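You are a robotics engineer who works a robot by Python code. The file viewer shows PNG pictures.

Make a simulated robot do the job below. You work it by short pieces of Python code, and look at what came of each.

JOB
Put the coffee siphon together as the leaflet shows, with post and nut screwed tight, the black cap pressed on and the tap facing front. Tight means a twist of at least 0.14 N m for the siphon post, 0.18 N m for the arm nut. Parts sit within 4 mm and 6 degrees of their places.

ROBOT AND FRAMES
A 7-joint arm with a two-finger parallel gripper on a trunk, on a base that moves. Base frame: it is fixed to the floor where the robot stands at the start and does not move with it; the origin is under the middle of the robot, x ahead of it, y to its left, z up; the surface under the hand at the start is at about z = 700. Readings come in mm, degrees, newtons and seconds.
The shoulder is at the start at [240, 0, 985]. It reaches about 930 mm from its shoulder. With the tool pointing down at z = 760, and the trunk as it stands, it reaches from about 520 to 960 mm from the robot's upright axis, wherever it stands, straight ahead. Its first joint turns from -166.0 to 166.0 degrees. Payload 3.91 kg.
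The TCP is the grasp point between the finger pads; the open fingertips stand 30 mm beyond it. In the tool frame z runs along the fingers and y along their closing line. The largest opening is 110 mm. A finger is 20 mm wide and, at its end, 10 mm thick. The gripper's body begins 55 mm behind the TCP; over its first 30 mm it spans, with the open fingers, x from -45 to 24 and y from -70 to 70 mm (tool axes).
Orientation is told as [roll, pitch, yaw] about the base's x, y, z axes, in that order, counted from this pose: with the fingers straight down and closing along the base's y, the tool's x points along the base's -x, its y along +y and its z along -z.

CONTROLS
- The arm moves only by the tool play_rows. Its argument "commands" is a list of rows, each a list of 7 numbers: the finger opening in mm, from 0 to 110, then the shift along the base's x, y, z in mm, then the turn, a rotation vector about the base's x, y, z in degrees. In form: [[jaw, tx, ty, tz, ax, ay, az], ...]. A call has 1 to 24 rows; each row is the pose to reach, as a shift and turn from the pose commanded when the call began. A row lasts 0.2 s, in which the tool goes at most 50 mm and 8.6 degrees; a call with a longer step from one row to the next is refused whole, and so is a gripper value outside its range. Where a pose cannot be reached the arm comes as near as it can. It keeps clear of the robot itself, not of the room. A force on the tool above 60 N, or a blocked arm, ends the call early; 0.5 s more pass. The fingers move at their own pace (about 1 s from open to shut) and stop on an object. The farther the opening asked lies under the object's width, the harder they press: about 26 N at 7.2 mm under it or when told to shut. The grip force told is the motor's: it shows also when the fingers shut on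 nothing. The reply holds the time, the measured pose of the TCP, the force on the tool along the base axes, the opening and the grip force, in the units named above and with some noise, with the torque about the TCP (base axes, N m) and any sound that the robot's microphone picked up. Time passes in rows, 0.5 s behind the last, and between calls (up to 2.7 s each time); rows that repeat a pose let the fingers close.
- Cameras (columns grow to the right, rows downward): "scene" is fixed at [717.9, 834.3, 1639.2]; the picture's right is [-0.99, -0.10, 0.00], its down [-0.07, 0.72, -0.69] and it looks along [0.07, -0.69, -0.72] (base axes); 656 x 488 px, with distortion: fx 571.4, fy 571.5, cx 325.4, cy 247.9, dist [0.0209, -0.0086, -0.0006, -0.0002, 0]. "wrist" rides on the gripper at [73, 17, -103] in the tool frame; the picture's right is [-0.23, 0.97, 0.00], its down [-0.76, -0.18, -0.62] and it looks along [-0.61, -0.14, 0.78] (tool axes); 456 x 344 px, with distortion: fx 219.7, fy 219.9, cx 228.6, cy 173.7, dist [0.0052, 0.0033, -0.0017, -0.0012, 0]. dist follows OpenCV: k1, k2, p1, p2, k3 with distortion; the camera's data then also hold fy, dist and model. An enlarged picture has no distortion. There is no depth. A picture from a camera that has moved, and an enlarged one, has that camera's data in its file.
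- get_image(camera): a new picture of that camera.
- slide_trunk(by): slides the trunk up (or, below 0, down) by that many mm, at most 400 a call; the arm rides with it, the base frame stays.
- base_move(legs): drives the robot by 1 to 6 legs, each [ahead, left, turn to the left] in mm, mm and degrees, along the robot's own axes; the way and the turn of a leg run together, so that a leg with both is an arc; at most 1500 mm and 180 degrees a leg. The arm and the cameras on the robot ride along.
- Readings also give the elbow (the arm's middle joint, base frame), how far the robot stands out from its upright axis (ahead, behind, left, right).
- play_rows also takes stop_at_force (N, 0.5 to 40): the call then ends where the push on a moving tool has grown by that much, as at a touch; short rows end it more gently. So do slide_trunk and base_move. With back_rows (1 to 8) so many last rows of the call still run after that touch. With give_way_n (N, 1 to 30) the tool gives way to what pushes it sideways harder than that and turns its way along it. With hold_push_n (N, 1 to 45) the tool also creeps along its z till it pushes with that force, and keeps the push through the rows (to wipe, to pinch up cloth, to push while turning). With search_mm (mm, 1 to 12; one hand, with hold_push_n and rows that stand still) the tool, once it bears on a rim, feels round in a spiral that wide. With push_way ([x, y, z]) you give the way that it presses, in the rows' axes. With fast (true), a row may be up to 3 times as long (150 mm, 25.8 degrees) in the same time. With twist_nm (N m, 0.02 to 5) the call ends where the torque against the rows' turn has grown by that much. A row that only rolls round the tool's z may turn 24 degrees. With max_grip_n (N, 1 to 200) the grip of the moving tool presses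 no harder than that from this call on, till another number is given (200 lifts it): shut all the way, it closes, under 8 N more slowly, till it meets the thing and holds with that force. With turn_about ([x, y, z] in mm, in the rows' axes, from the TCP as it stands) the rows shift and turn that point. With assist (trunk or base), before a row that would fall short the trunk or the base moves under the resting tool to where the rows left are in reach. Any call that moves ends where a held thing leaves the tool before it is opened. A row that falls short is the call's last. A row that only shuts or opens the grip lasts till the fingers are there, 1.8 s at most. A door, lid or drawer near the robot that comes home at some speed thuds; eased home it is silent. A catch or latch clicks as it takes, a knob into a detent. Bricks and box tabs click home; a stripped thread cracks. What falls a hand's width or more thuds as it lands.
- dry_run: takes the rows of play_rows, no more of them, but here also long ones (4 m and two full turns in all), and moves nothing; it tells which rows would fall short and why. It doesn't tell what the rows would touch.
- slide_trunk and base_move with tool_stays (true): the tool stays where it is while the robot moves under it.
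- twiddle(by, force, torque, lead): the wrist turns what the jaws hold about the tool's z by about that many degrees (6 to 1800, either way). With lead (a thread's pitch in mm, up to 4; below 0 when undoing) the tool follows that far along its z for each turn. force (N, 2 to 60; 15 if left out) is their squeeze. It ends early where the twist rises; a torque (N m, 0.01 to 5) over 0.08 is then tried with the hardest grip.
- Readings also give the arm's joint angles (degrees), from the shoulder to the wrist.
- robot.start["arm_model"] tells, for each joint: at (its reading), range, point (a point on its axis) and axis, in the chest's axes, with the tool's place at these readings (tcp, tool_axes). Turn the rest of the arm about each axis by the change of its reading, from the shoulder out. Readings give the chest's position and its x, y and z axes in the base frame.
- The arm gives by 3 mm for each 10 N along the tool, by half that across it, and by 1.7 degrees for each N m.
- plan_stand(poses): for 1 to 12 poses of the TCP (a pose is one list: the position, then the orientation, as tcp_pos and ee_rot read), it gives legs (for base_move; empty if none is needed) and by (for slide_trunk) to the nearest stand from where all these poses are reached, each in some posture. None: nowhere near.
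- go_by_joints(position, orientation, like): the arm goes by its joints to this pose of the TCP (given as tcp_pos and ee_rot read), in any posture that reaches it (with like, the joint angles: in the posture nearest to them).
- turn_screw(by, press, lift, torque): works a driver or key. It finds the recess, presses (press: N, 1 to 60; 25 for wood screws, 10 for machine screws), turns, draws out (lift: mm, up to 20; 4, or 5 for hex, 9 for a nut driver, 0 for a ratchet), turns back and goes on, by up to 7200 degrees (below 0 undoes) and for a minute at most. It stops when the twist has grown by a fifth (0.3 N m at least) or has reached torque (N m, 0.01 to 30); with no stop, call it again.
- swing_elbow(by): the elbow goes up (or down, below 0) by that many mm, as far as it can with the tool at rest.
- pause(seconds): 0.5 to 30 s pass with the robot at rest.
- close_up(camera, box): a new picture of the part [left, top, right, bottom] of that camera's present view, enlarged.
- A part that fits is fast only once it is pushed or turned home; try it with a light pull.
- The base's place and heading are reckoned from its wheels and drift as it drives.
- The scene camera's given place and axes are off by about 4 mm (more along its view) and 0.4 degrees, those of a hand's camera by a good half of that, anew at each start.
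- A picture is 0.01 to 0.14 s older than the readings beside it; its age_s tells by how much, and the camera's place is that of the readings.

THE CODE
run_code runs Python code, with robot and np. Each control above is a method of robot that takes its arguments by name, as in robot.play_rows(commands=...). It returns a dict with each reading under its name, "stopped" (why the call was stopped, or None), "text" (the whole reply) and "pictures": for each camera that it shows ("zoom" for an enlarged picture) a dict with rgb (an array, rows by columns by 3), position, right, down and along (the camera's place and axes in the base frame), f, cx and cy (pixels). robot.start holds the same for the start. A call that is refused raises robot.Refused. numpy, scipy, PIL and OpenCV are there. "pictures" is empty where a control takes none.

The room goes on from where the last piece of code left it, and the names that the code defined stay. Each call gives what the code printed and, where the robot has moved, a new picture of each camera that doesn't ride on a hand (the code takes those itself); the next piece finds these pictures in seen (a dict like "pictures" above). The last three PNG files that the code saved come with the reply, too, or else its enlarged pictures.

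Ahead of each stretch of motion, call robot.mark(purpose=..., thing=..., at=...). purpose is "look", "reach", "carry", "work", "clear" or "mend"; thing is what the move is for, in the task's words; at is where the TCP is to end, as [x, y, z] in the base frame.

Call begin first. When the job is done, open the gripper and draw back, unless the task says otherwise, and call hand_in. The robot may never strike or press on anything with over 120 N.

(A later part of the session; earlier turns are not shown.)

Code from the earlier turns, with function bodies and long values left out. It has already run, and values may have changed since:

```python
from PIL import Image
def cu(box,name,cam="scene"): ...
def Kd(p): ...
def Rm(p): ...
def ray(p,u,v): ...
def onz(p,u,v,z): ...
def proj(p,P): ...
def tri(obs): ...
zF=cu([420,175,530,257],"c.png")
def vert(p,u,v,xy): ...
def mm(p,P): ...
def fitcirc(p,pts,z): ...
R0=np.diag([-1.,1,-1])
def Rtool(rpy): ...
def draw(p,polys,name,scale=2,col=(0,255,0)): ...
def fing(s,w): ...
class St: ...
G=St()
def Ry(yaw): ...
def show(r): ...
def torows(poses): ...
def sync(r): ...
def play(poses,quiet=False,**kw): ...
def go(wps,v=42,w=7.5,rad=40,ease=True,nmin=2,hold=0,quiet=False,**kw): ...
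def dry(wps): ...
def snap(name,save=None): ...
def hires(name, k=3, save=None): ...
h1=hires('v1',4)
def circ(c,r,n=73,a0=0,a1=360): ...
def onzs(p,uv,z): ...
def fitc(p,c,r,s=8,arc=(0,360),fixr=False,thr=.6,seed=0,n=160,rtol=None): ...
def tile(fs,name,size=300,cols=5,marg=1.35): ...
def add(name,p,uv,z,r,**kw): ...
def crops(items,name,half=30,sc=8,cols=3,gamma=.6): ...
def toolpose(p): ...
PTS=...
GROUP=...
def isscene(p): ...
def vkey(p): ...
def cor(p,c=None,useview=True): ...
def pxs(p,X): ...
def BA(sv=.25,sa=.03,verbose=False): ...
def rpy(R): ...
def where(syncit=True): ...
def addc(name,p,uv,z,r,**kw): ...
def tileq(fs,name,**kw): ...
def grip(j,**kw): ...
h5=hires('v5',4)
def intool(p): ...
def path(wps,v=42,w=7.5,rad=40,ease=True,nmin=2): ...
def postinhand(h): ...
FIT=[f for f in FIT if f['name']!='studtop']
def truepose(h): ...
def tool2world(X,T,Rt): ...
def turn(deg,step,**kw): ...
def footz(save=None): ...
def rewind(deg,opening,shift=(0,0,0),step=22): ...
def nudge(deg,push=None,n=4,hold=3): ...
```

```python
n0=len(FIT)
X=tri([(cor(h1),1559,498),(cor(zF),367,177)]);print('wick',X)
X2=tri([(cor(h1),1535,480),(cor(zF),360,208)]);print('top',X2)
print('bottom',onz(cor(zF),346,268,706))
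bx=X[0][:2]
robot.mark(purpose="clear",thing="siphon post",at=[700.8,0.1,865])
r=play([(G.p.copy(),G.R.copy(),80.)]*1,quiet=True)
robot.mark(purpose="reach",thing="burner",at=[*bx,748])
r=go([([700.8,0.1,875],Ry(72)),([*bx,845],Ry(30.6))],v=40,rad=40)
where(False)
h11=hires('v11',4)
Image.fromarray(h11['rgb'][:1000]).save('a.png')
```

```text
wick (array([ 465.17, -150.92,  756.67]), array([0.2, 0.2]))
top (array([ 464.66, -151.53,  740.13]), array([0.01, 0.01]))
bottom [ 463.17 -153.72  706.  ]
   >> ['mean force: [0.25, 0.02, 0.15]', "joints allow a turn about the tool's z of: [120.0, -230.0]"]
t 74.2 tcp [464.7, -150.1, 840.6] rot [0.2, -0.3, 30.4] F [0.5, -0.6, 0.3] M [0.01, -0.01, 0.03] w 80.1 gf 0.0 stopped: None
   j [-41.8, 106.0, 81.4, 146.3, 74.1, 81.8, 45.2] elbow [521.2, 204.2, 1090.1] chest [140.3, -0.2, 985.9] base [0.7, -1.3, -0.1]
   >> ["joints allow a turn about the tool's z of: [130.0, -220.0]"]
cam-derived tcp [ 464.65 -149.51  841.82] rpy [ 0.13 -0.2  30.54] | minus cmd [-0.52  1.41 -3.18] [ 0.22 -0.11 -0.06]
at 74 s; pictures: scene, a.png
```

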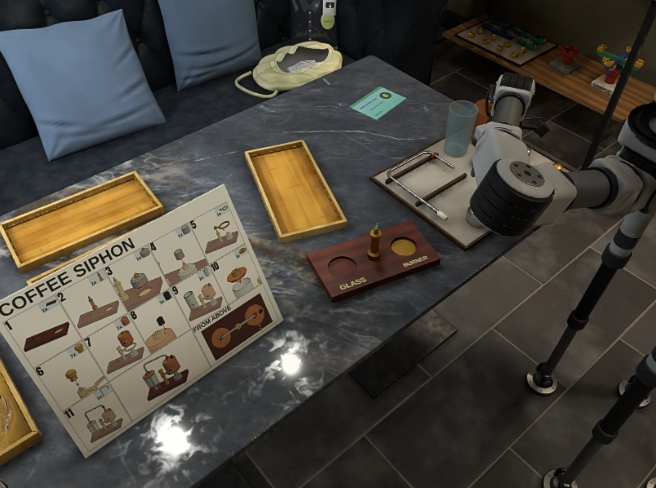

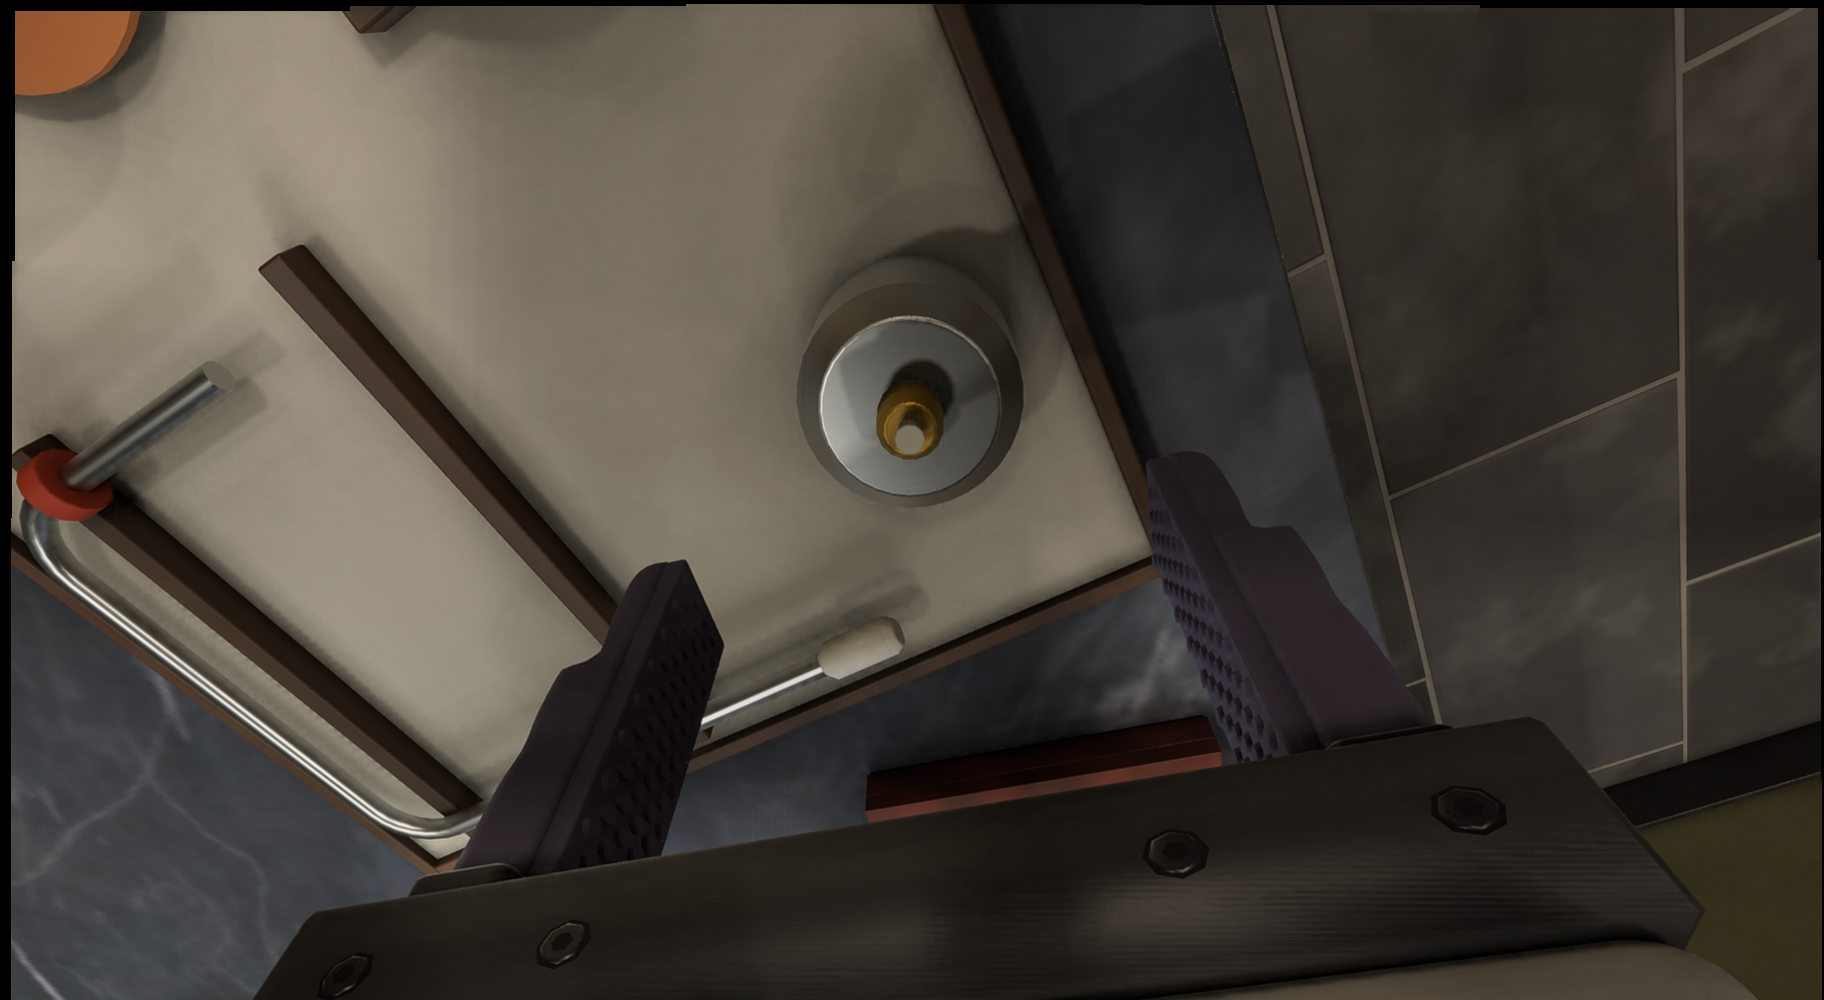

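```python
G.p=np.array([464.7,-149.9,841.2])
n0=len(FIT)
addc('bsh',h11,(910,393),733,28,s=8)
addc('bsh',h1,(1532,472),733,28,s=8)
addc('bsh',zF,(357,219),733,28,s=6)
addc('btp',h11,(910,408),740,22,s=6)
addc('btp',zF,(360,208),740,22,s=5)
tileq(FIT[n0:],'a.png')
PTS['wick']=[(h1,1559,498),(zF,367,177),(h11,909,440)]
PTS['tube tip'].append((h11,219,377));PTS['tube tip'].append((h5,342,411))
for k in('bsh','btp','wick'):GROUP[k]='burner'
B=BA(sv=.7,sa=.08)
print(dry([([465,-151,780],G.R),([465,-151,750],G.R)]))
```

```text
bsh v11 [ 466.14 -151.36  733.  ] 28.26 0.54
bsh v1 [ 466.19 -149.88  733.  ] 28.08 0.89
bsh scene [ 464.67 -152.97  733.  ] 27.99 0.78
btp v11 [ 465.73 -151.67  740.  ] 21.68 0.83
btp scene [ 464.95 -152.29  740.  ] 21.58 0.94
cost 44.424896846909824
dt [ 4.43  1.01 -6.01]; dr [ 0.25  0.1  -0.11]; st [-0.07  6.18 -7.18]; sr [-0.5  -0.08 -0.3 ]; fing [ 9.69  0.86 30.  ]; ('xy', 'post') [ 300.82 -369.39]; ('z', 'collar') [778.63]; ('r', 'collar') [12.01]; view [-0.15 -0.14  1.36 -0.05 -0.01 -0.04]; ('xy', 'hub') [ 317.45 -325.73]; ('z', 'hub') [734.68]; ('r', 'hub') [11.04]; view [ 0.68 -0.61  0.01 -0.04 -0.02 -0.05]; ('xy', 'boiler') [ 427.23 -485.02]; ('z', 'neck') [815.18]; ('r', 'neck') [11.04]; view [-0.27  0.16  0.12  0.03  0.04  0.04]; ('z', 'btop') [799.23]; ('r', 'btop') [40.04]; ('xy', 'lid') [ 427.33 -364.66]; ('z', 'boss') [730.86]; ('r', 'boss') [15.05]; ('z', 'lid') [716.77]; ('r', 'lid') [38.04]; ('xy', 'ring') [ 370.52 -272.55]; ('z', 'ring') [726.71]; ('r', 'ring') [44.04]; ('xy', 'glass') [ 505.14 -414.16]; ('z', 'glass') [837.21]; ('r', 'glass') [36.04]; ('r', 'glassin') [33.02]; view [ 0.55 -0.   -0.63  0.05 -0.01  0.01]; ('z', 'pfoot') [719.67]; ('r', 'pfoot') [13.93]; ('xy', 'grec') [765.45  39.54]; ('z', 'grec') [720.77]; ('r', 'grec')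 [31.51]; view [-0.11  0.23  0.18  0.01  0.01  0.  ]; ('xy', 'brec') [636.17 -37.22]; ('r', 'brec') [28.92]; view [-0.44 -0.18 -0.19 -0.    0.02 -0.01]; ('xy', 'burner') [ 465.12 -151.23]; ('z', 'bsh') [734.89]; ('r', 'bsh') [27.95]; view [-0.13  0.36 -0.37  0.04  0.02 -0.03]; ('z', 'btp') [741.1]; ('r', 'btp') [21.51]; ('xy', 'tray corner') [ 427.57 -576.62]; ('z', 'tray corner') [710.69]; ('xy', 'tube tip') [ 515.29 -320.71]; ('z', 'tube tip') [723.22]; ('xy', 'fil') [ 558.49 -151.38]; ('z', 'fil') [723.58]; ('z', 'ptop') [805.16]; ('xy', 'filler') [ 400.88 -494.79]; ('z', 'filler') [806.43]; ('xy', 'cardA') [ 719.44 -544.29]; ('z', 'cardA') [700.13]; ('xy', 'cardB') [ 801.61 -600.49]; ('xy', 'block') [ 483.25 -309.16]; ('z', 'block') [716.65]; ('xy', 'cap') [ 363.78 -394.27]; ('z', 'cap') [726.25]; ('xy', 'snuff') [ 324.26 -410.96]; ('z', 'snuff') [730.72]; ('xy', 'floor') [  494.28 -1013.11]; ('z', 'floor') [0.01]; ('xy', 'nut') [ 258.55 -343.57]; ('z', 'nut') [736.93]; ('xy', 'tc2') [ 201.47 -351.15]; ('z', 'tc2') [712.15]; ('xy', 'stud') [700.83   1.19]; ('z', 'stud') [733.16]; ('z', 'wick') [757.05]
sd dt [0.33 0.21 0.67] [0.06 0.07 0.06]
every row is in reach
at 74 s; pictures: scene, a.png
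```

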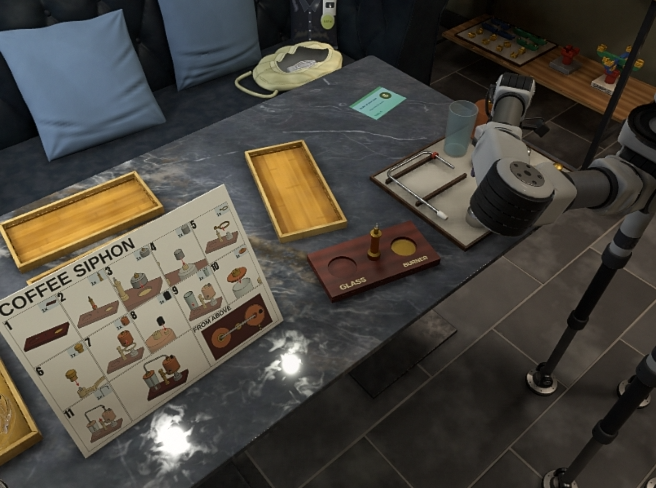

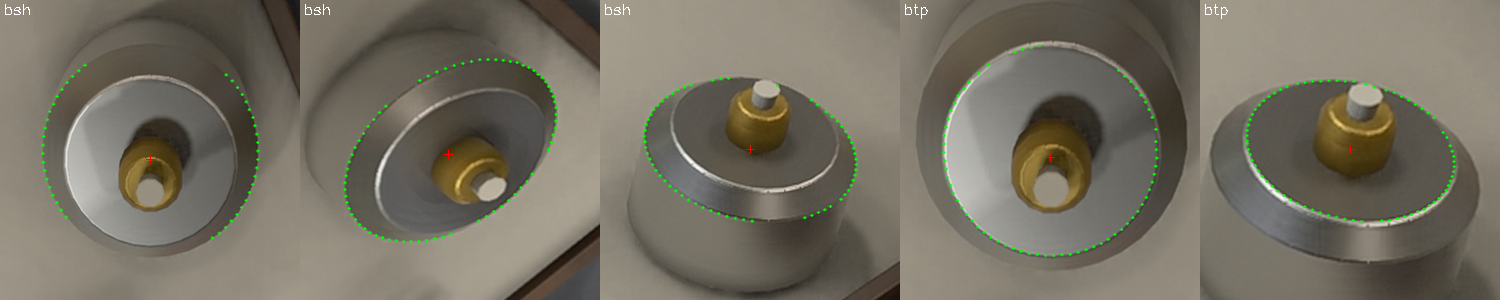

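```python
def grip(j,hold=2,**kw): return play([(G.p.copy(),G.R.copy(),float(j))]*(1+hold),**kw)
bx=B[('xy','burner')]
r=go([([*bx,800],Ry(30.6)),([*bx,750],Ry(30.6))],v=30)
T,Rt=where(False)
h=hires('v12',4);q=intool(h);f=fitc(q,[0,0,741.1-750],21.6,s=12);print(f['c'],f['r'],f['n'])
Image.fromarray(h['rgb'][200:900,500:1400]).save('a.png')
```

```text
t 75.7 tcp [465.7, -149.5, 749.5] rot [0.2, -0.1, 30.5] F [0.3, -0.1, -0.1] M [0.01, -0.03, 0.04] w 80.1 gf 0.0 stopped: None
   j [-37.8, 100.8, 100.6, 146.8, 92.8, 75.4, 41.2] elbow [543.1, 190.6, 1048.8] chest [140.3, -0.3, 985.9] base [0.7, -1.3, -0.1]
   >> ["joints allow a turn about the tool's z of: [130.0, -210.0]"]
cam-derived tcp [ 464.79 -149.26  747.96] rpy [ 0.13  0.   30.65] | minus cmd [-0.33  1.97 -2.04] [0.12 0.07 0.05]
[-0.64 -0.91 -8.9 ] 22.232861365563604 0.80625
at 76 s; pictures: scene, a.png
```

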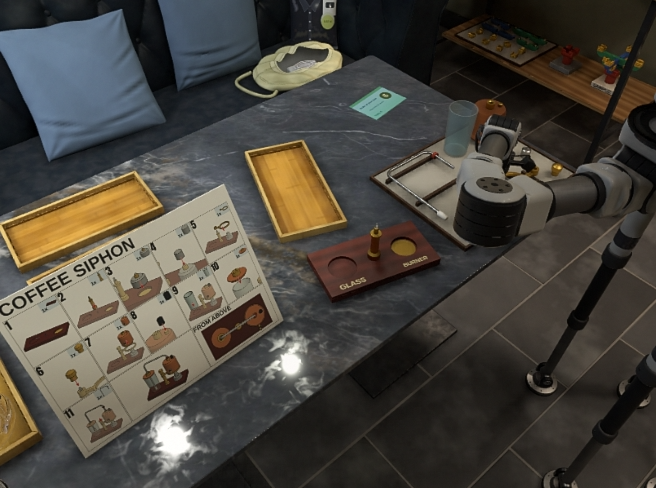

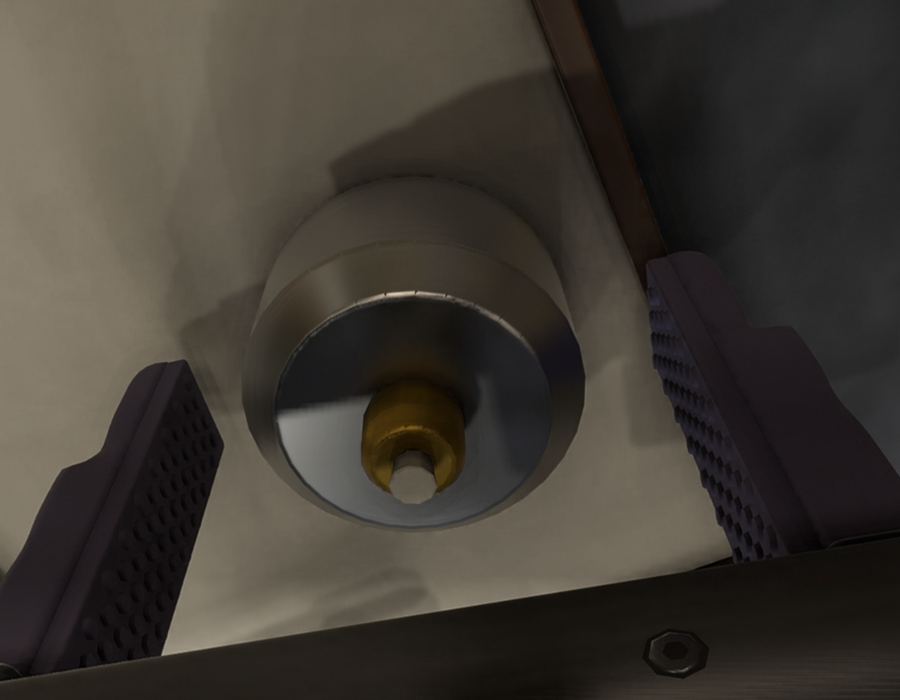

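```python
r=grip(0)
robot.mark(purpose="carry",thing="burner",at=[636.2,-37.2,756])
G.p=G.p+[0,1,-.8]
br=B[('xy','brec')]
r=go([([467,-149,800],None),([*br,800],None),([*br,770],None)],v=32,rad=28,hold=1)
T,Rt=where(False)
h=hires('v13',4);q=intool(h)
f=fitc(q,[-1,0,741.1-748.7],22,s=10);print(f['c'],f['r'],f['n'])
f2=fitc(q,[-1,0,734.9-748.7],28,s=10);print(f2['c'],f2['r'],f2['n'])
f3=fitc(cor(h),[*br,720.8],28.9,s=12,arc=(150,270),fixr=True);print(f3['c'],f3['r'],f3['n'])
print(tool2world(f2['c'],T,Rt))
Image.fromarray(h['rgb'][200:900,500:1400]).save('a.png')
zS=cu([370,215,440,267],"b.png")
tile([f,f2,f3],'c.png',cols=3,size=450)
```

```text
t 77.0 tcp [465.5, -149.6, 749.5] rot [0.0, -0.1, 30.1] F [0.7, 0.3, -0.4] M [0.0, -0.04, 0.03] w 55.0 gf 25.9 stopped: None
   j [-37.8, 100.8, 100.6, 146.8, 92.9, 75.4, 41.5] elbow [543.1, 190.6, 1048.8] chest [140.3, -0.3, 985.9] base [0.7, -1.3, -0.1]
   >> ['mean force: [0.33, -0.04, 0.08]', "joints allow a turn about the tool's z of: [130.0, -210.0]"]
t 79.4 tcp [636.2, -34.4, 769.9] rot [0.1, 0.0, 30.1] F [0.0, -0.2, -0.9] M [0.01, 0.03, 0.04] w 55.0 gf 26.0 stopped: None
   j [-56.1, 99.6, 97.0, 124.3, 85.8, 79.0, 82.8] elbow [468.2, 274.5, 1040.8] chest [140.4, -0.3, 985.9] base [0.7, -1.3, -0.1]
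   >> ["joints allow a turn about the tool's z of: [90.0, -260.0]"]
cam-derived tcp [638.07 -36.85 770.47] rpy [ 0.09  0.16 30.17] | minus cmd [1.9  0.36 0.47] [ 0.    0.18 -0.43]
[-1.01 -0.14 -7.6 ] 21.958346603234936 0.86875
[ -1.05  -0.04 -13.8 ] 28.089903740065015 0.775
[636.9  -37.12 720.8 ] 28.9 0.3125
[637.13 -37.42 756.68]
at 79 s; pictures: scene, a.png, b.png, c.png
```

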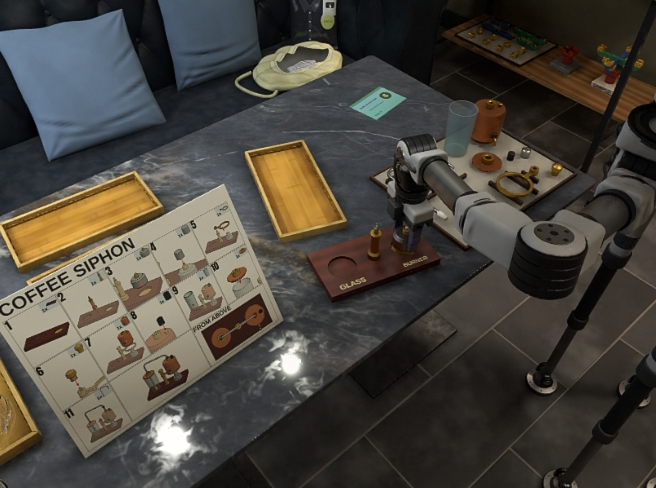

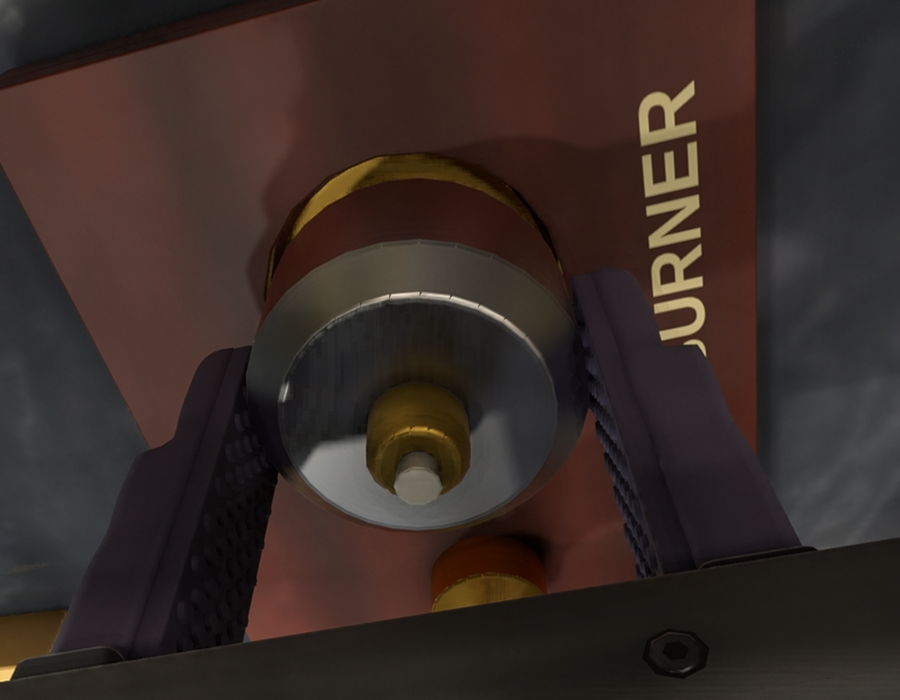

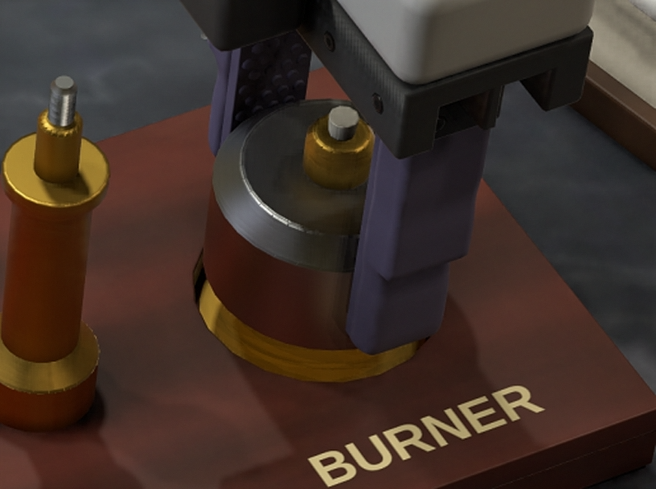

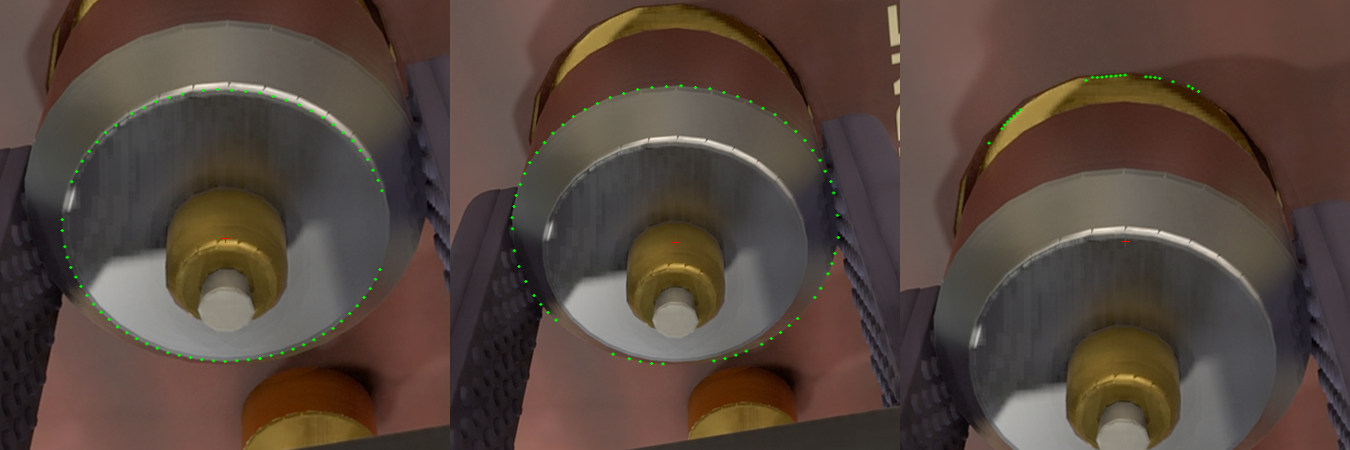

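```python
def lower(dist,off=(0,0),step=2.,force=4,**kw):
    n=int(np.ceil(dist/step));tp=G.p+[off[0],off[1],0];p0=G.p.copy()
    ps=[(tp+[0,0,-dist*(i+1)/n],G.R.copy(),G.jaw) for i in range(n)]
    r=play(ps,stop_at_force=force,**kw)
    if r['stopped']:
        T,Rt=toolpose(robot.get_image(camera="wrist")["pictures"]["wrist"])
        G.p=np.array([tp[0],tp[1],(T[2]+r['tcp_pos'][2])/2]);G.R=ps[0][1]
    return r
r=lower(18,(-.2,.2),step=2.5)
where(False)
zS=cu([370,215,440,267],"b.png")
```

```text
t 81.2 tcp [636.9, -38.6, 760.8] rot [0.1, 0.0, 30.1] F [-0.1, -0.5, -1.1] M [-0.03, 0.02, 0.01] w 55.0 gf 26.0 stopped: stopped in row 7: the force on the tool changed by as much as was asked; the commanded pose now lies on the row's line, as far along as the tool got
   j [-55.6, 99.0, 98.2, 124.2, 87.0, 78.3, 82.3] elbow [469.5, 273.0, 1038.3] chest [140.4, -0.3, 985.9] base [0.7, -1.3, -0.1]
   >> ["joints allow a turn about the tool's z of: [90.0, -260.0]", "stopped in row 7: the force on the tool changed by as much as was asked; the commanded pose now lies on the row's line, as far along as the tool got"]
cam-derived tcp [636.72 -38.35 761.43] rpy [ 0.12  0.11 30.19] | minus cmd [ 0.75 -1.33  0.32] [ 0.05  0.15 -0.41]
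at 81 s; pictures: scene, b.png
```

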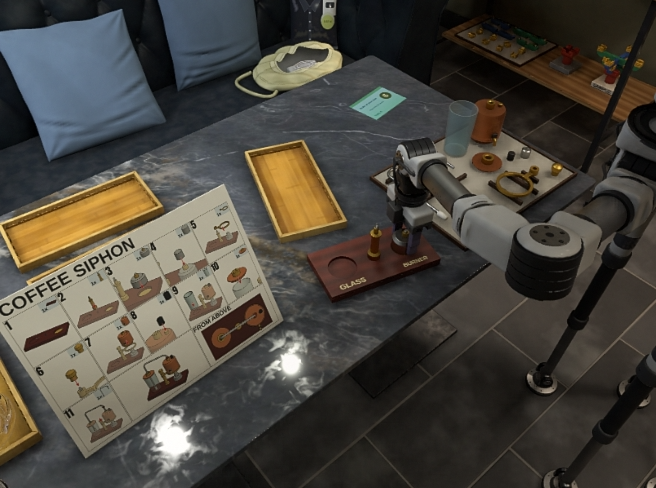

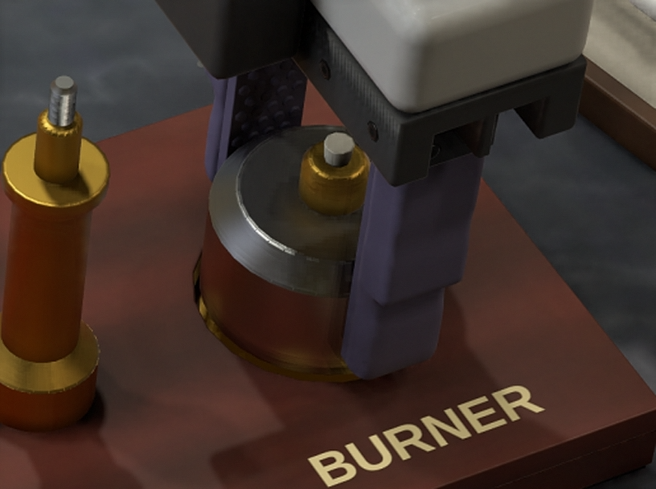

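```python
h=hires('v14',4);q=intool(h);T,Rt=toolpose(h)
f2=fitc(q,[-1,0,734.9-748.7],28,s=10);print(f2['c'],f2['r'],f2['n'],tool2world(f2['c'],T,Rt))
X=tool2world(f2['c'],T,Rt)
cS=cor(zS);f=fitc(cS,X,28,s=8,fixr=True);print(f['c'],f['n'])
im=draw(cS,[circ(f['c'],28),circ(f['c']-[0,0,28.9],28),circ([*br,720.8],28.9)],'a.png',2)
im=draw(cor(h),[circ([*br,720.8],28.9),circ(X-[0,0,28.9],28)],None,1);Image.fromarray(im[300:800,650:1200]).resize((1100,1000)).save('b.png')
```

```text
[ -1.11  -0.07 -13.8 ] 28.059840312372028 0.74375 [635.75 -38.96 747.63]
[635.82 -37.09 747.63] 0.54375
at 81 s; pictures: a.png, b.png
```

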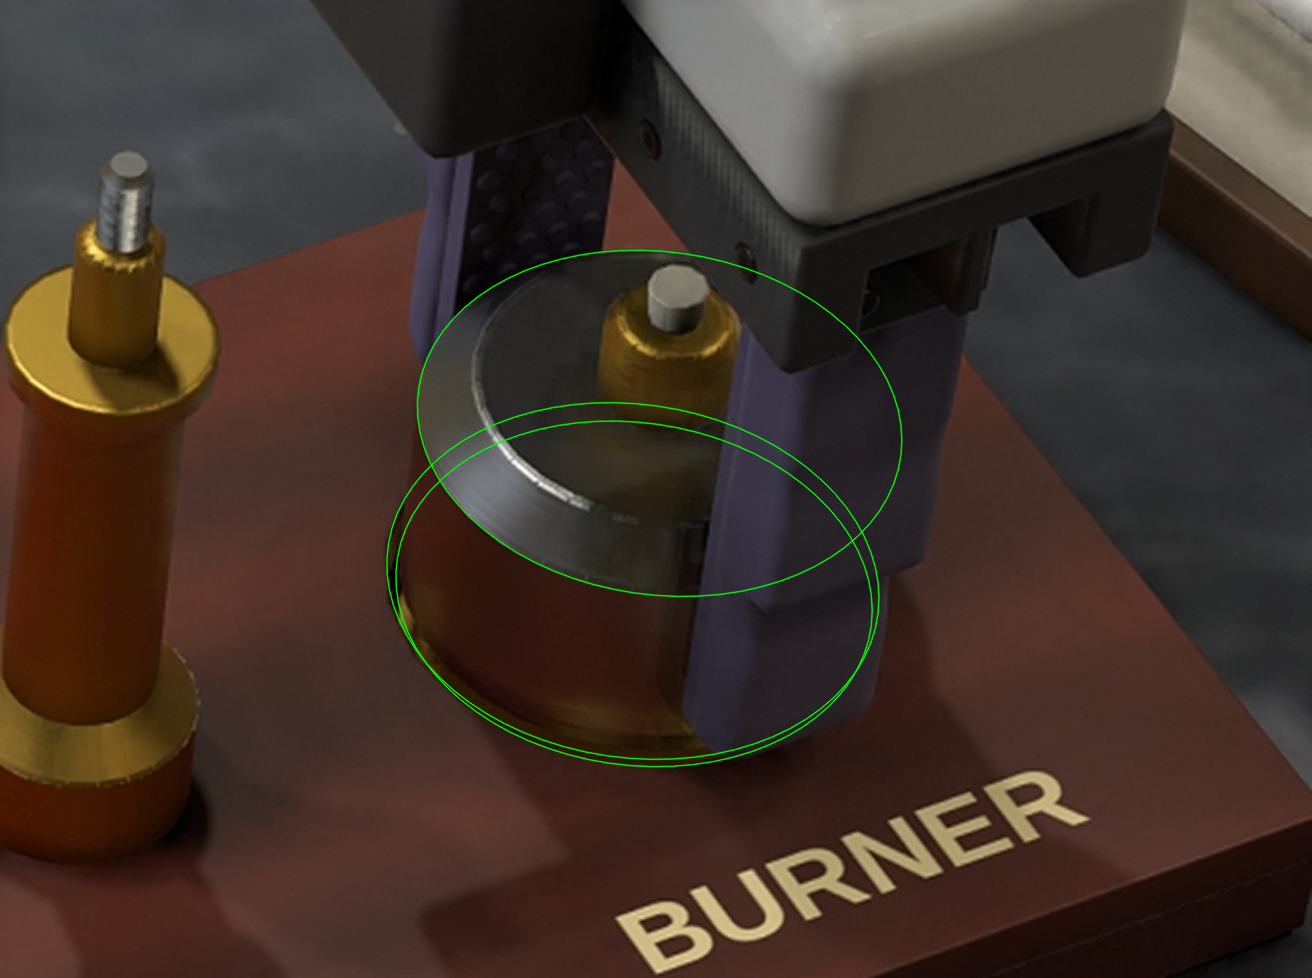

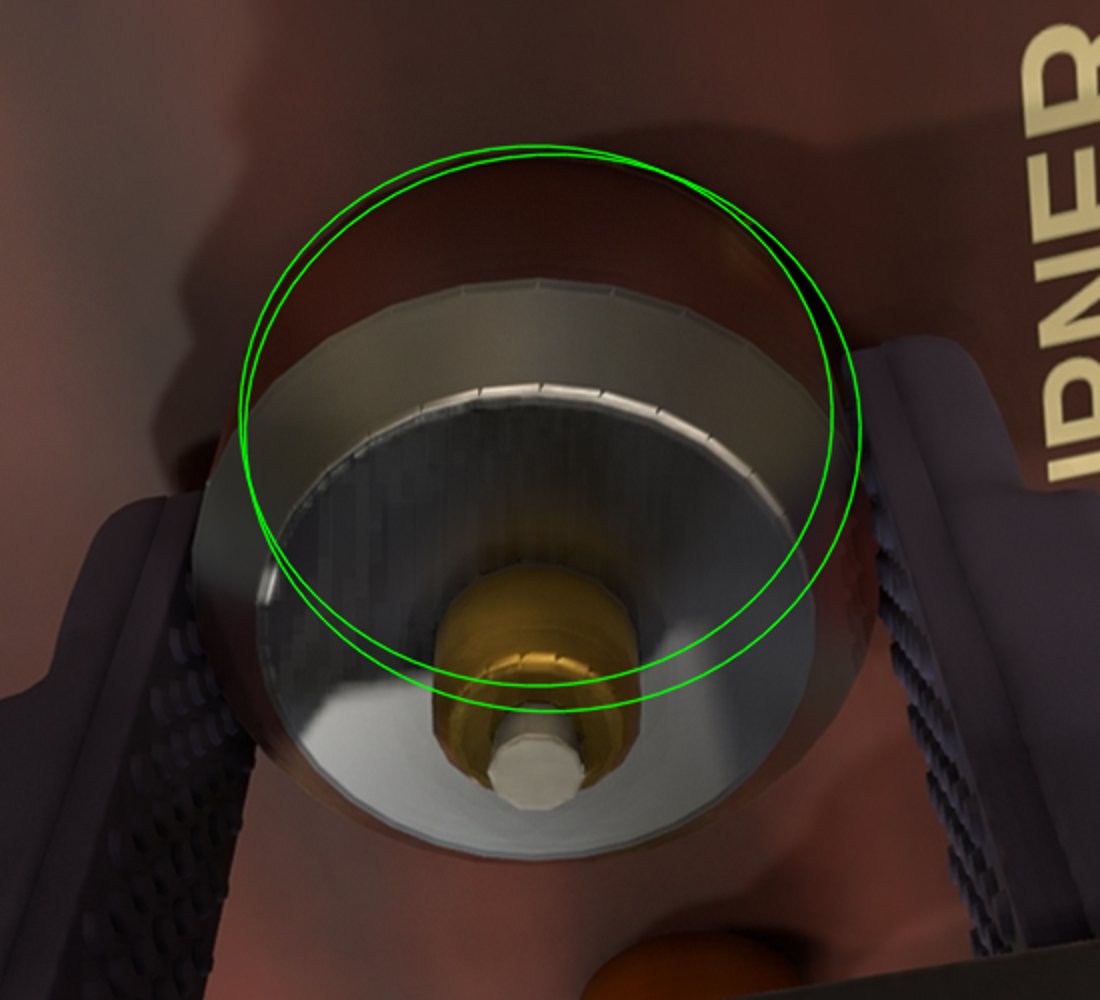

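```python
r=lower(8,(.1,1.4),step=1.3,force=5)
where(False)
zS=cu([370,215,440,267],"b.png")
```

```text
t 83.0 tcp [635.7, -36.8, 755.7] rot [0.1, -0.1, 30.1] F [-0.1, 0.0, 2.6] M [0.07, -0.03, 0.01] w 55.0 gf 25.8 stopped: None
   j [-55.6, 98.6, 99.0, 124.2, 87.9, 77.9, 82.2] elbow [469.9, 275.4, 1034.0] chest [140.1, -0.3, 986.0] base [0.7, -1.3, -0.1]
   >> ["joints allow a turn about the tool's z of: [90.0, -260.0]"]
cam-derived tcp [636.97 -37.21 754.92] rpy [ 0.17  0.03 30.26] | minus cmd [ 0.9 -1.6  1.8] [ 0.13  0.11 -0.34]
at 83 s; pictures: scene, b.png
```

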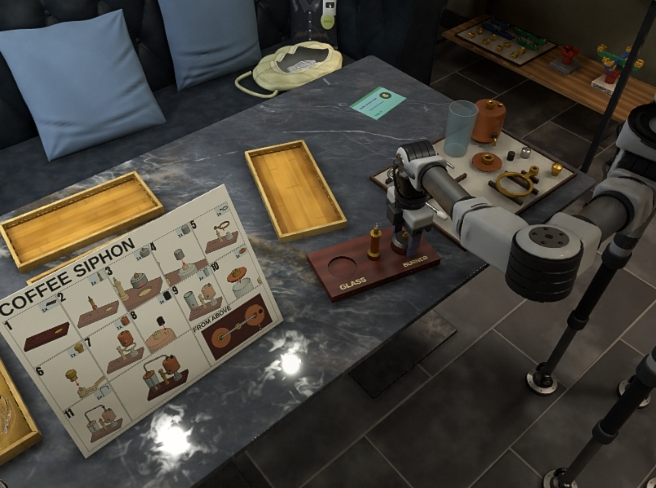

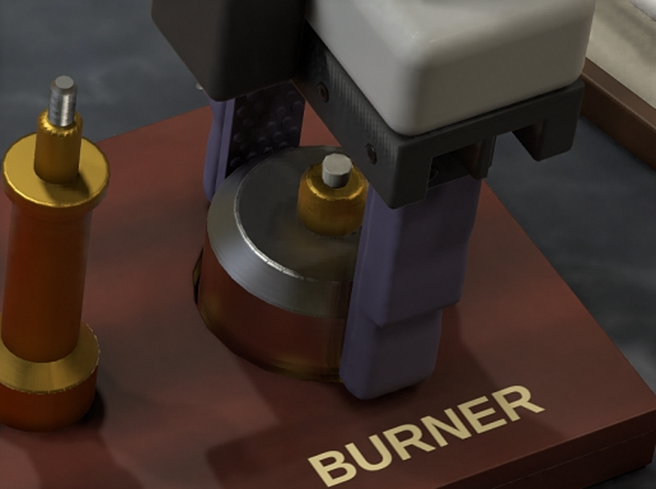

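```python
G.p=np.array([636.3,-36.8,753.6])
robot.mark(purpose="clear",thing="burner",at=[636,-37,830])
r=grip(72,hold=0,quiet=True)
sx=B[('xy','snuff')]
robot.mark(purpose="reach",thing="burner cap",at=[*sx,743])
r=go([([632,-40,835],Ry(27)),([*sx,835],Ry(-15),44),([*sx,743],Ry(-15))],v=42,rad=42,hold=1)
T,Rt=where(False)
h=hires('v15',4);q=intool(h)
f=fitc(q,[0,0,726-743],13,s=14);print(f['c'],f['r'],f['n'])
print(onz(q,918,580,730.7-743))
Image.fromarray(h['rgb'][200:900,500:1400]).save('a.png');tile([f],'b.png',cols=1,size=450)
```

```text
>> ['mean force: [-0.01, -0.17, 1.47]', "joints allow a turn about the tool's z of: [90.0, -260.0]"]
t 87.6 tcp [322.7, -411.5, 742.3] rot [-0.1, -0.1, -15.4] F [1.0, 0.4, 0.9] M [0.01, 0.01, 0.0] w 44.1 gf 0.0 stopped: None
   j [20.6, 100.9, 102.7, 120.0, 86.7, 73.7, 56.5] elbow [561.3, -156.5, 1046.9] chest [140.3, -0.3, 985.9] base [0.7, -1.3, -0.1]
   >> ["joints allow a turn about the tool's z of: [110.0, -230.0]"]
cam-derived tcp [ 322.78 -410.88  741.66] rpy [ -0.04  -0.04 -15.31] | minus cmd [-1.48  0.08 -1.34] [-0.05 -0.03 -0.31]
[  3.01   0.61 -17.  ] 12.245219071545513 0.60625
[ -6.31   1.26 -12.3 ]
at 88 s; pictures: scene, a.png, b.png
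```

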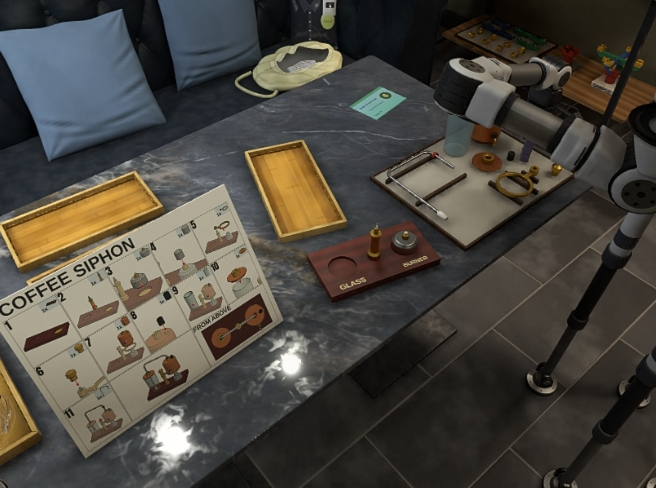

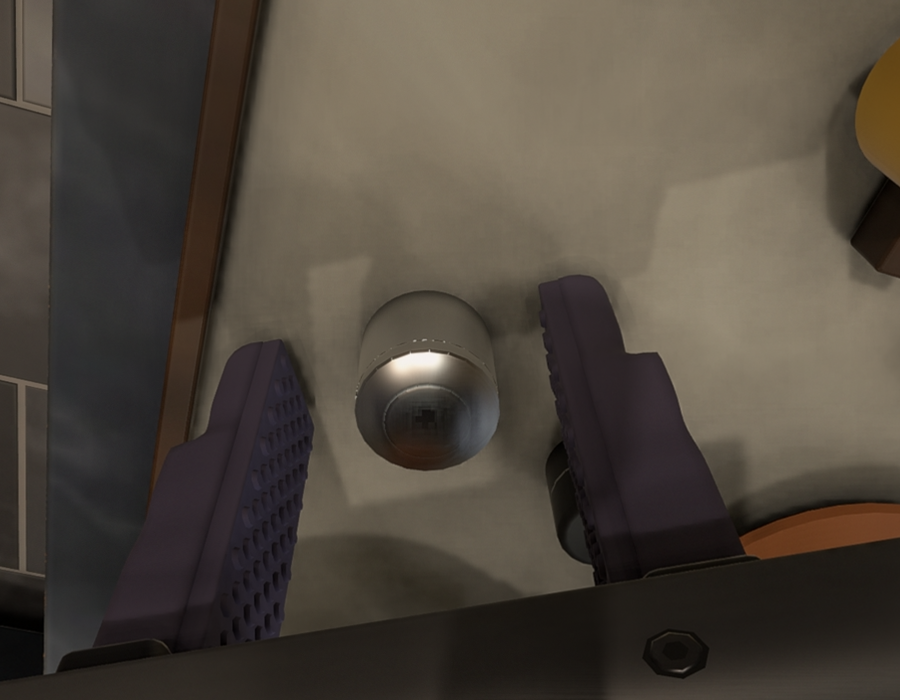

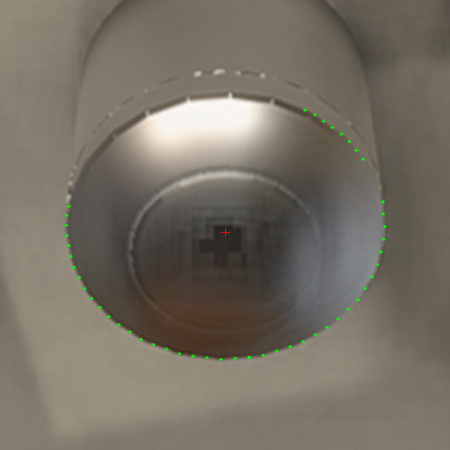

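```python
G.p=G.p+[-1.3,-.2,-1.0]
r=grip(0)
robot.mark(purpose="carry",thing="burner cap",at=[635,-37.2,784])
h=hires('v16',4);q=intool(h)
f=fitc(q,[1.5,0,-14],12,s=10);print(f['c'],f['r'],f['n'])
fb=fitc(q,[1.5,0,-36],12,s=10,arc=(110,250),fixr=True);print(fb['c'],fb['r'],fb['n'])
off=Ry(0)@R0@np.r_[fb['c'][:2],0]
tgt=br-off[:2]
r=go([([324,-409,825],Ry(-13)),([*tgt,845],Ry(0)),([*tgt,815],Ry(0))],v=40,rad=35,hold=1)
T,Rt=where(False)
h=hires('v17',4);q=intool(h)
fb2=fitc(q,fb['c'],12,s=6,arc=(110,250),fixr=True);print(fb2['c'],fb2['r'],fb2['n'],tool2world(fb2['c'],T,Rt))
f3=fitc(cor(h),[*br,747.7],22,s=12);print(f3['c'],f3['r'],f3['n'])
f4=fitc(cor(h),[*br,741.5],28,s=12);print(f4['c'],f4['r'],f4['n'])
Image.fromarray(h['rgb'][200:900,500:1400]).save('a.png');tile([f,fb,fb2,f3,f4],'b.png',cols=5,size=350)
zS=cu([370,205,440,257],"c.png")
```

```text
t 89.0 tcp [322.7, -411.5, 742.2] rot [-0.1, -0.1, -15.4] F [-0.7, 0.4, 0.7] M [-0.02, 0.0, 0.0] w 22.6 gf 25.4 stopped: None
   j [20.6, 100.9, 102.7, 120.0, 86.8, 73.7, 56.5] elbow [561.3, -156.5, 1046.9] chest [140.3, -0.3, 985.9] base [0.7, -1.3, -0.1]
   >> ['mean force: [-0.13, 0.03, -0.04]', "joints allow a turn about the tool's z of: [110.0, -230.0]"]
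[  1.21  -0.05 -14.  ] 11.969164519440186 0.575
[  1.63  -0.16 -36.  ] 12 0.95
t 92.6 tcp [635.6, -37.8, 815.3] rot [0.0, -0.1, -0.7] F [0.1, 0.2, -0.3] M [-0.02, 0.01, 0.0] w 22.6 gf 25.6 stopped: None
   j [-57.0, 99.6, 89.7, 124.3, 82.0, 84.9, 113.7] elbow [464.2, 276.7, 1046.9] chest [140.3, -0.3, 985.9] base [0.7, -1.3, -0.1]
   >> ["joints allow a turn about the tool's z of: [60.0, -290.0]"]
cam-derived tcp [636.47 -37.92 815.28] rpy [ 0.09 -0.09 -0.62] | minus cmd [ 1.93 -0.86  0.28] [ 0.09 -0.09 -0.62]
[  1.74  -0.13 -36.  ] 12 0.9625 [638.27 -38.01 779.28]
[635.82 -37.99 747.7 ] 21.483283084601986 0.65625
[636.08 -37.9  741.5 ] 28.031174751826875 0.65
at 93 s; pictures: scene, a.png, b.png, c.png
```

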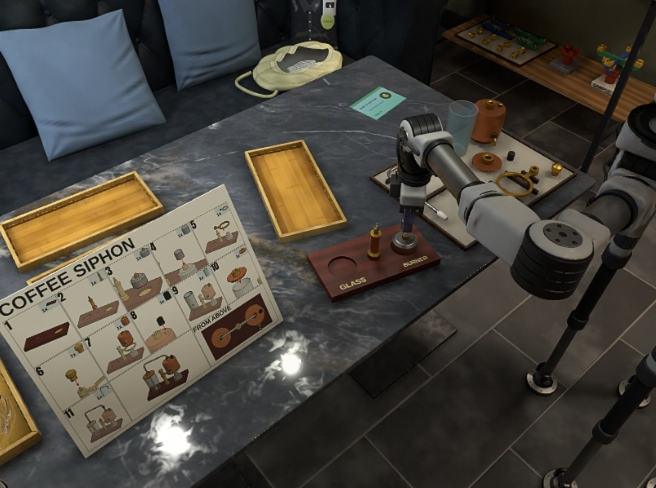

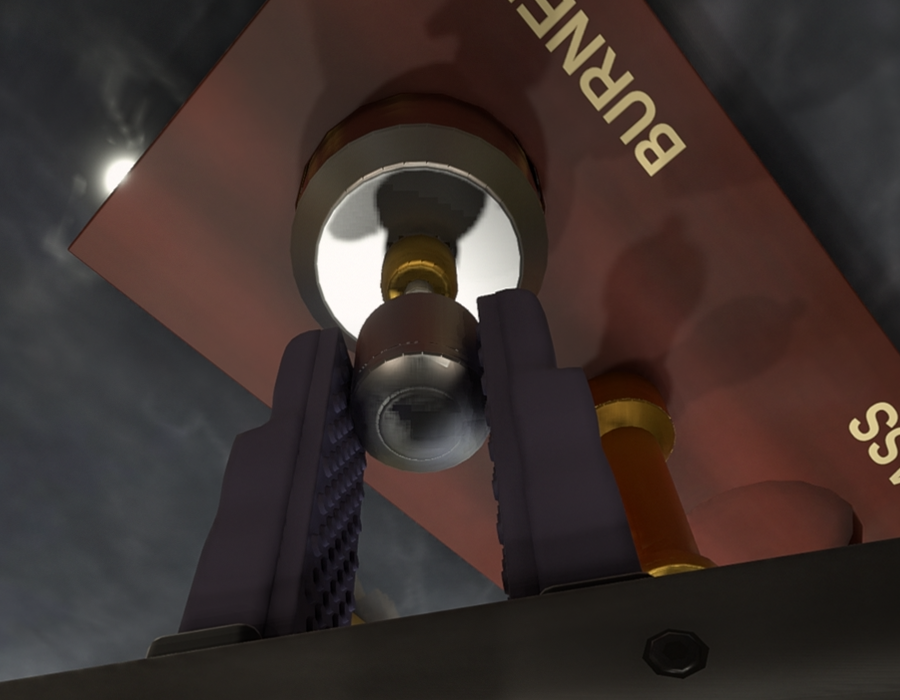

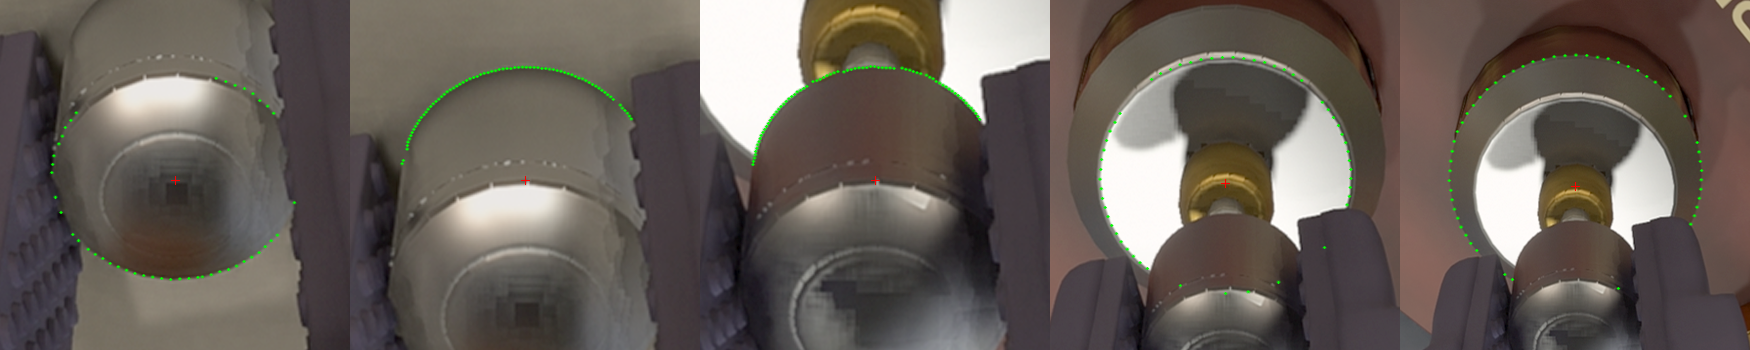

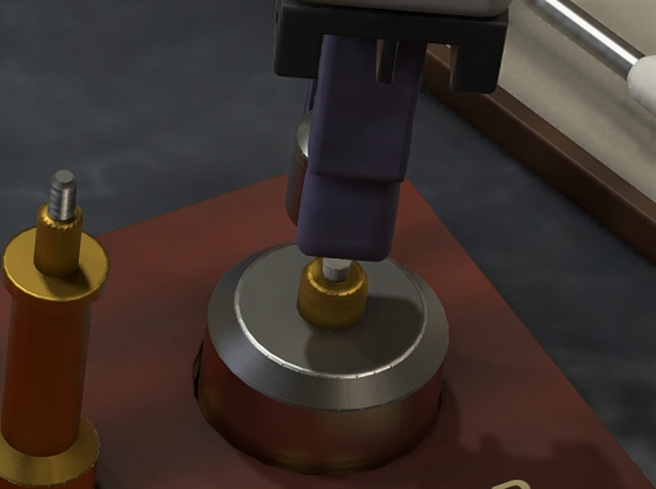

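```python
G.R=Ry(-.6)
r=lower(33.5,(-2.0,.6),step=3.4,force=3)
where(False)
zS=cu([370,205,440,257],"c.png")
```

```text
t 95.0 tcp [635.0, -35.0, 781.9] rot [0.0, -0.1, -0.7] F [0.5, 0.2, -0.3] M [0.03, 0.01, 0.03] w 22.6 gf 26.0 stopped: None
   j [-56.9, 97.6, 93.8, 125.0, 86.1, 82.6, 113.1] elbow [460.2, 281.1, 1030.9] chest [140.3, -0.3, 985.9] base [0.7, -1.3, -0.1]
   >> ["joints allow a turn about the tool's z of: [60.0, -290.0]"]
cam-derived tcp [634.31 -36.09 782.37] rpy [ 0.13 -0.08 -0.48] | minus cmd [1.77 0.37 0.87] [ 0.13 -0.09  0.12]
at 95 s; pictures: scene, c.png
```

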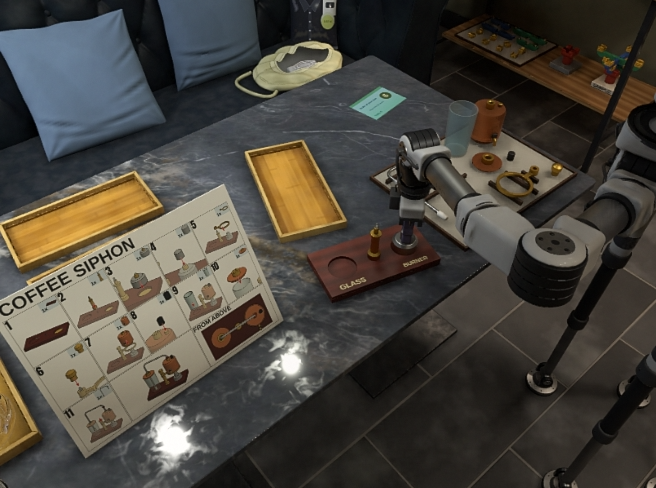

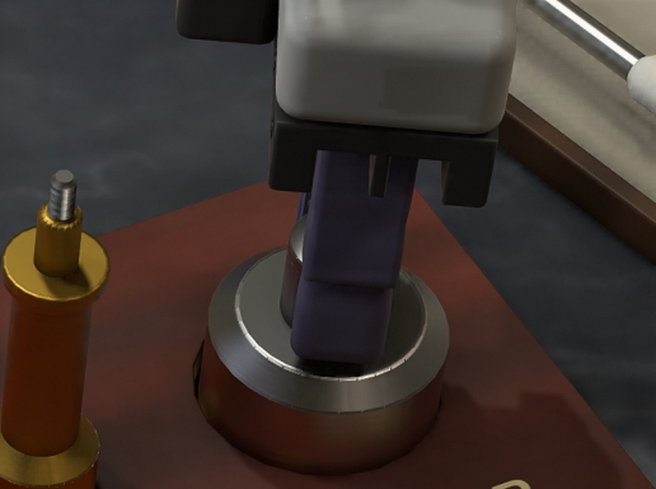

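```python
r=lower(3,(0,-.5),step=1,force=2.5)
where(False)
h=hires('v18',4);q=intool(h);T,Rt=toolpose(h)
fb2=fitc(q,fb['c'],12,s=8,arc=(110,250),fixr=True);print(fb2['c'],fb2['r'],fb2['n'],tool2world(fb2['c'],T,Rt))
f4=fitc(cor(h),[*br,741.5],28,s=12);print(f4['c'],f4['r'],f4['n'])
Image.fromarray(h['rgb'][200:900,500:1400]).save('a.png')
```

```text
t 96.0 tcp [634.3, -36.7, 782.9] rot [0.0, -0.2, -0.7] F [-0.7, -0.5, 0.1] M [-0.01, 0.02, 0.0] w 22.6 gf 26.0 stopped: stopped in row 2: the force on the tool changed by as much as was asked; the commanded pose now lies on the row's line, as far along as the tool got
   j [-56.8, 97.5, 93.8, 124.9, 86.2, 82.6, 113.0] elbow [463.9, 277.8, 1032.6] chest [140.3, -0.3, 985.9] base [0.7, -1.3, -0.1]
   >> ["joints allow a turn about the tool's z of: [60.0, -290.0]", "stopped in row 2: the force on the tool changed by as much as was asked; the commanded pose now lies on the row's line, as far along as the tool got"]
cam-derived tcp [633.73 -36.13 783.32] rpy [ 0.1  -0.12 -0.63] | minus cmd [1.19 0.83 0.21] [ 0.09 -0.12 -0.03]
[  1.68  -0.15 -36.  ] 12 1.0 [635.48 -36.24 747.33]
[635.42 -35.82 741.5 ] 28.127328273381583 0.58125
at 96 s; pictures: scene, a.png
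```

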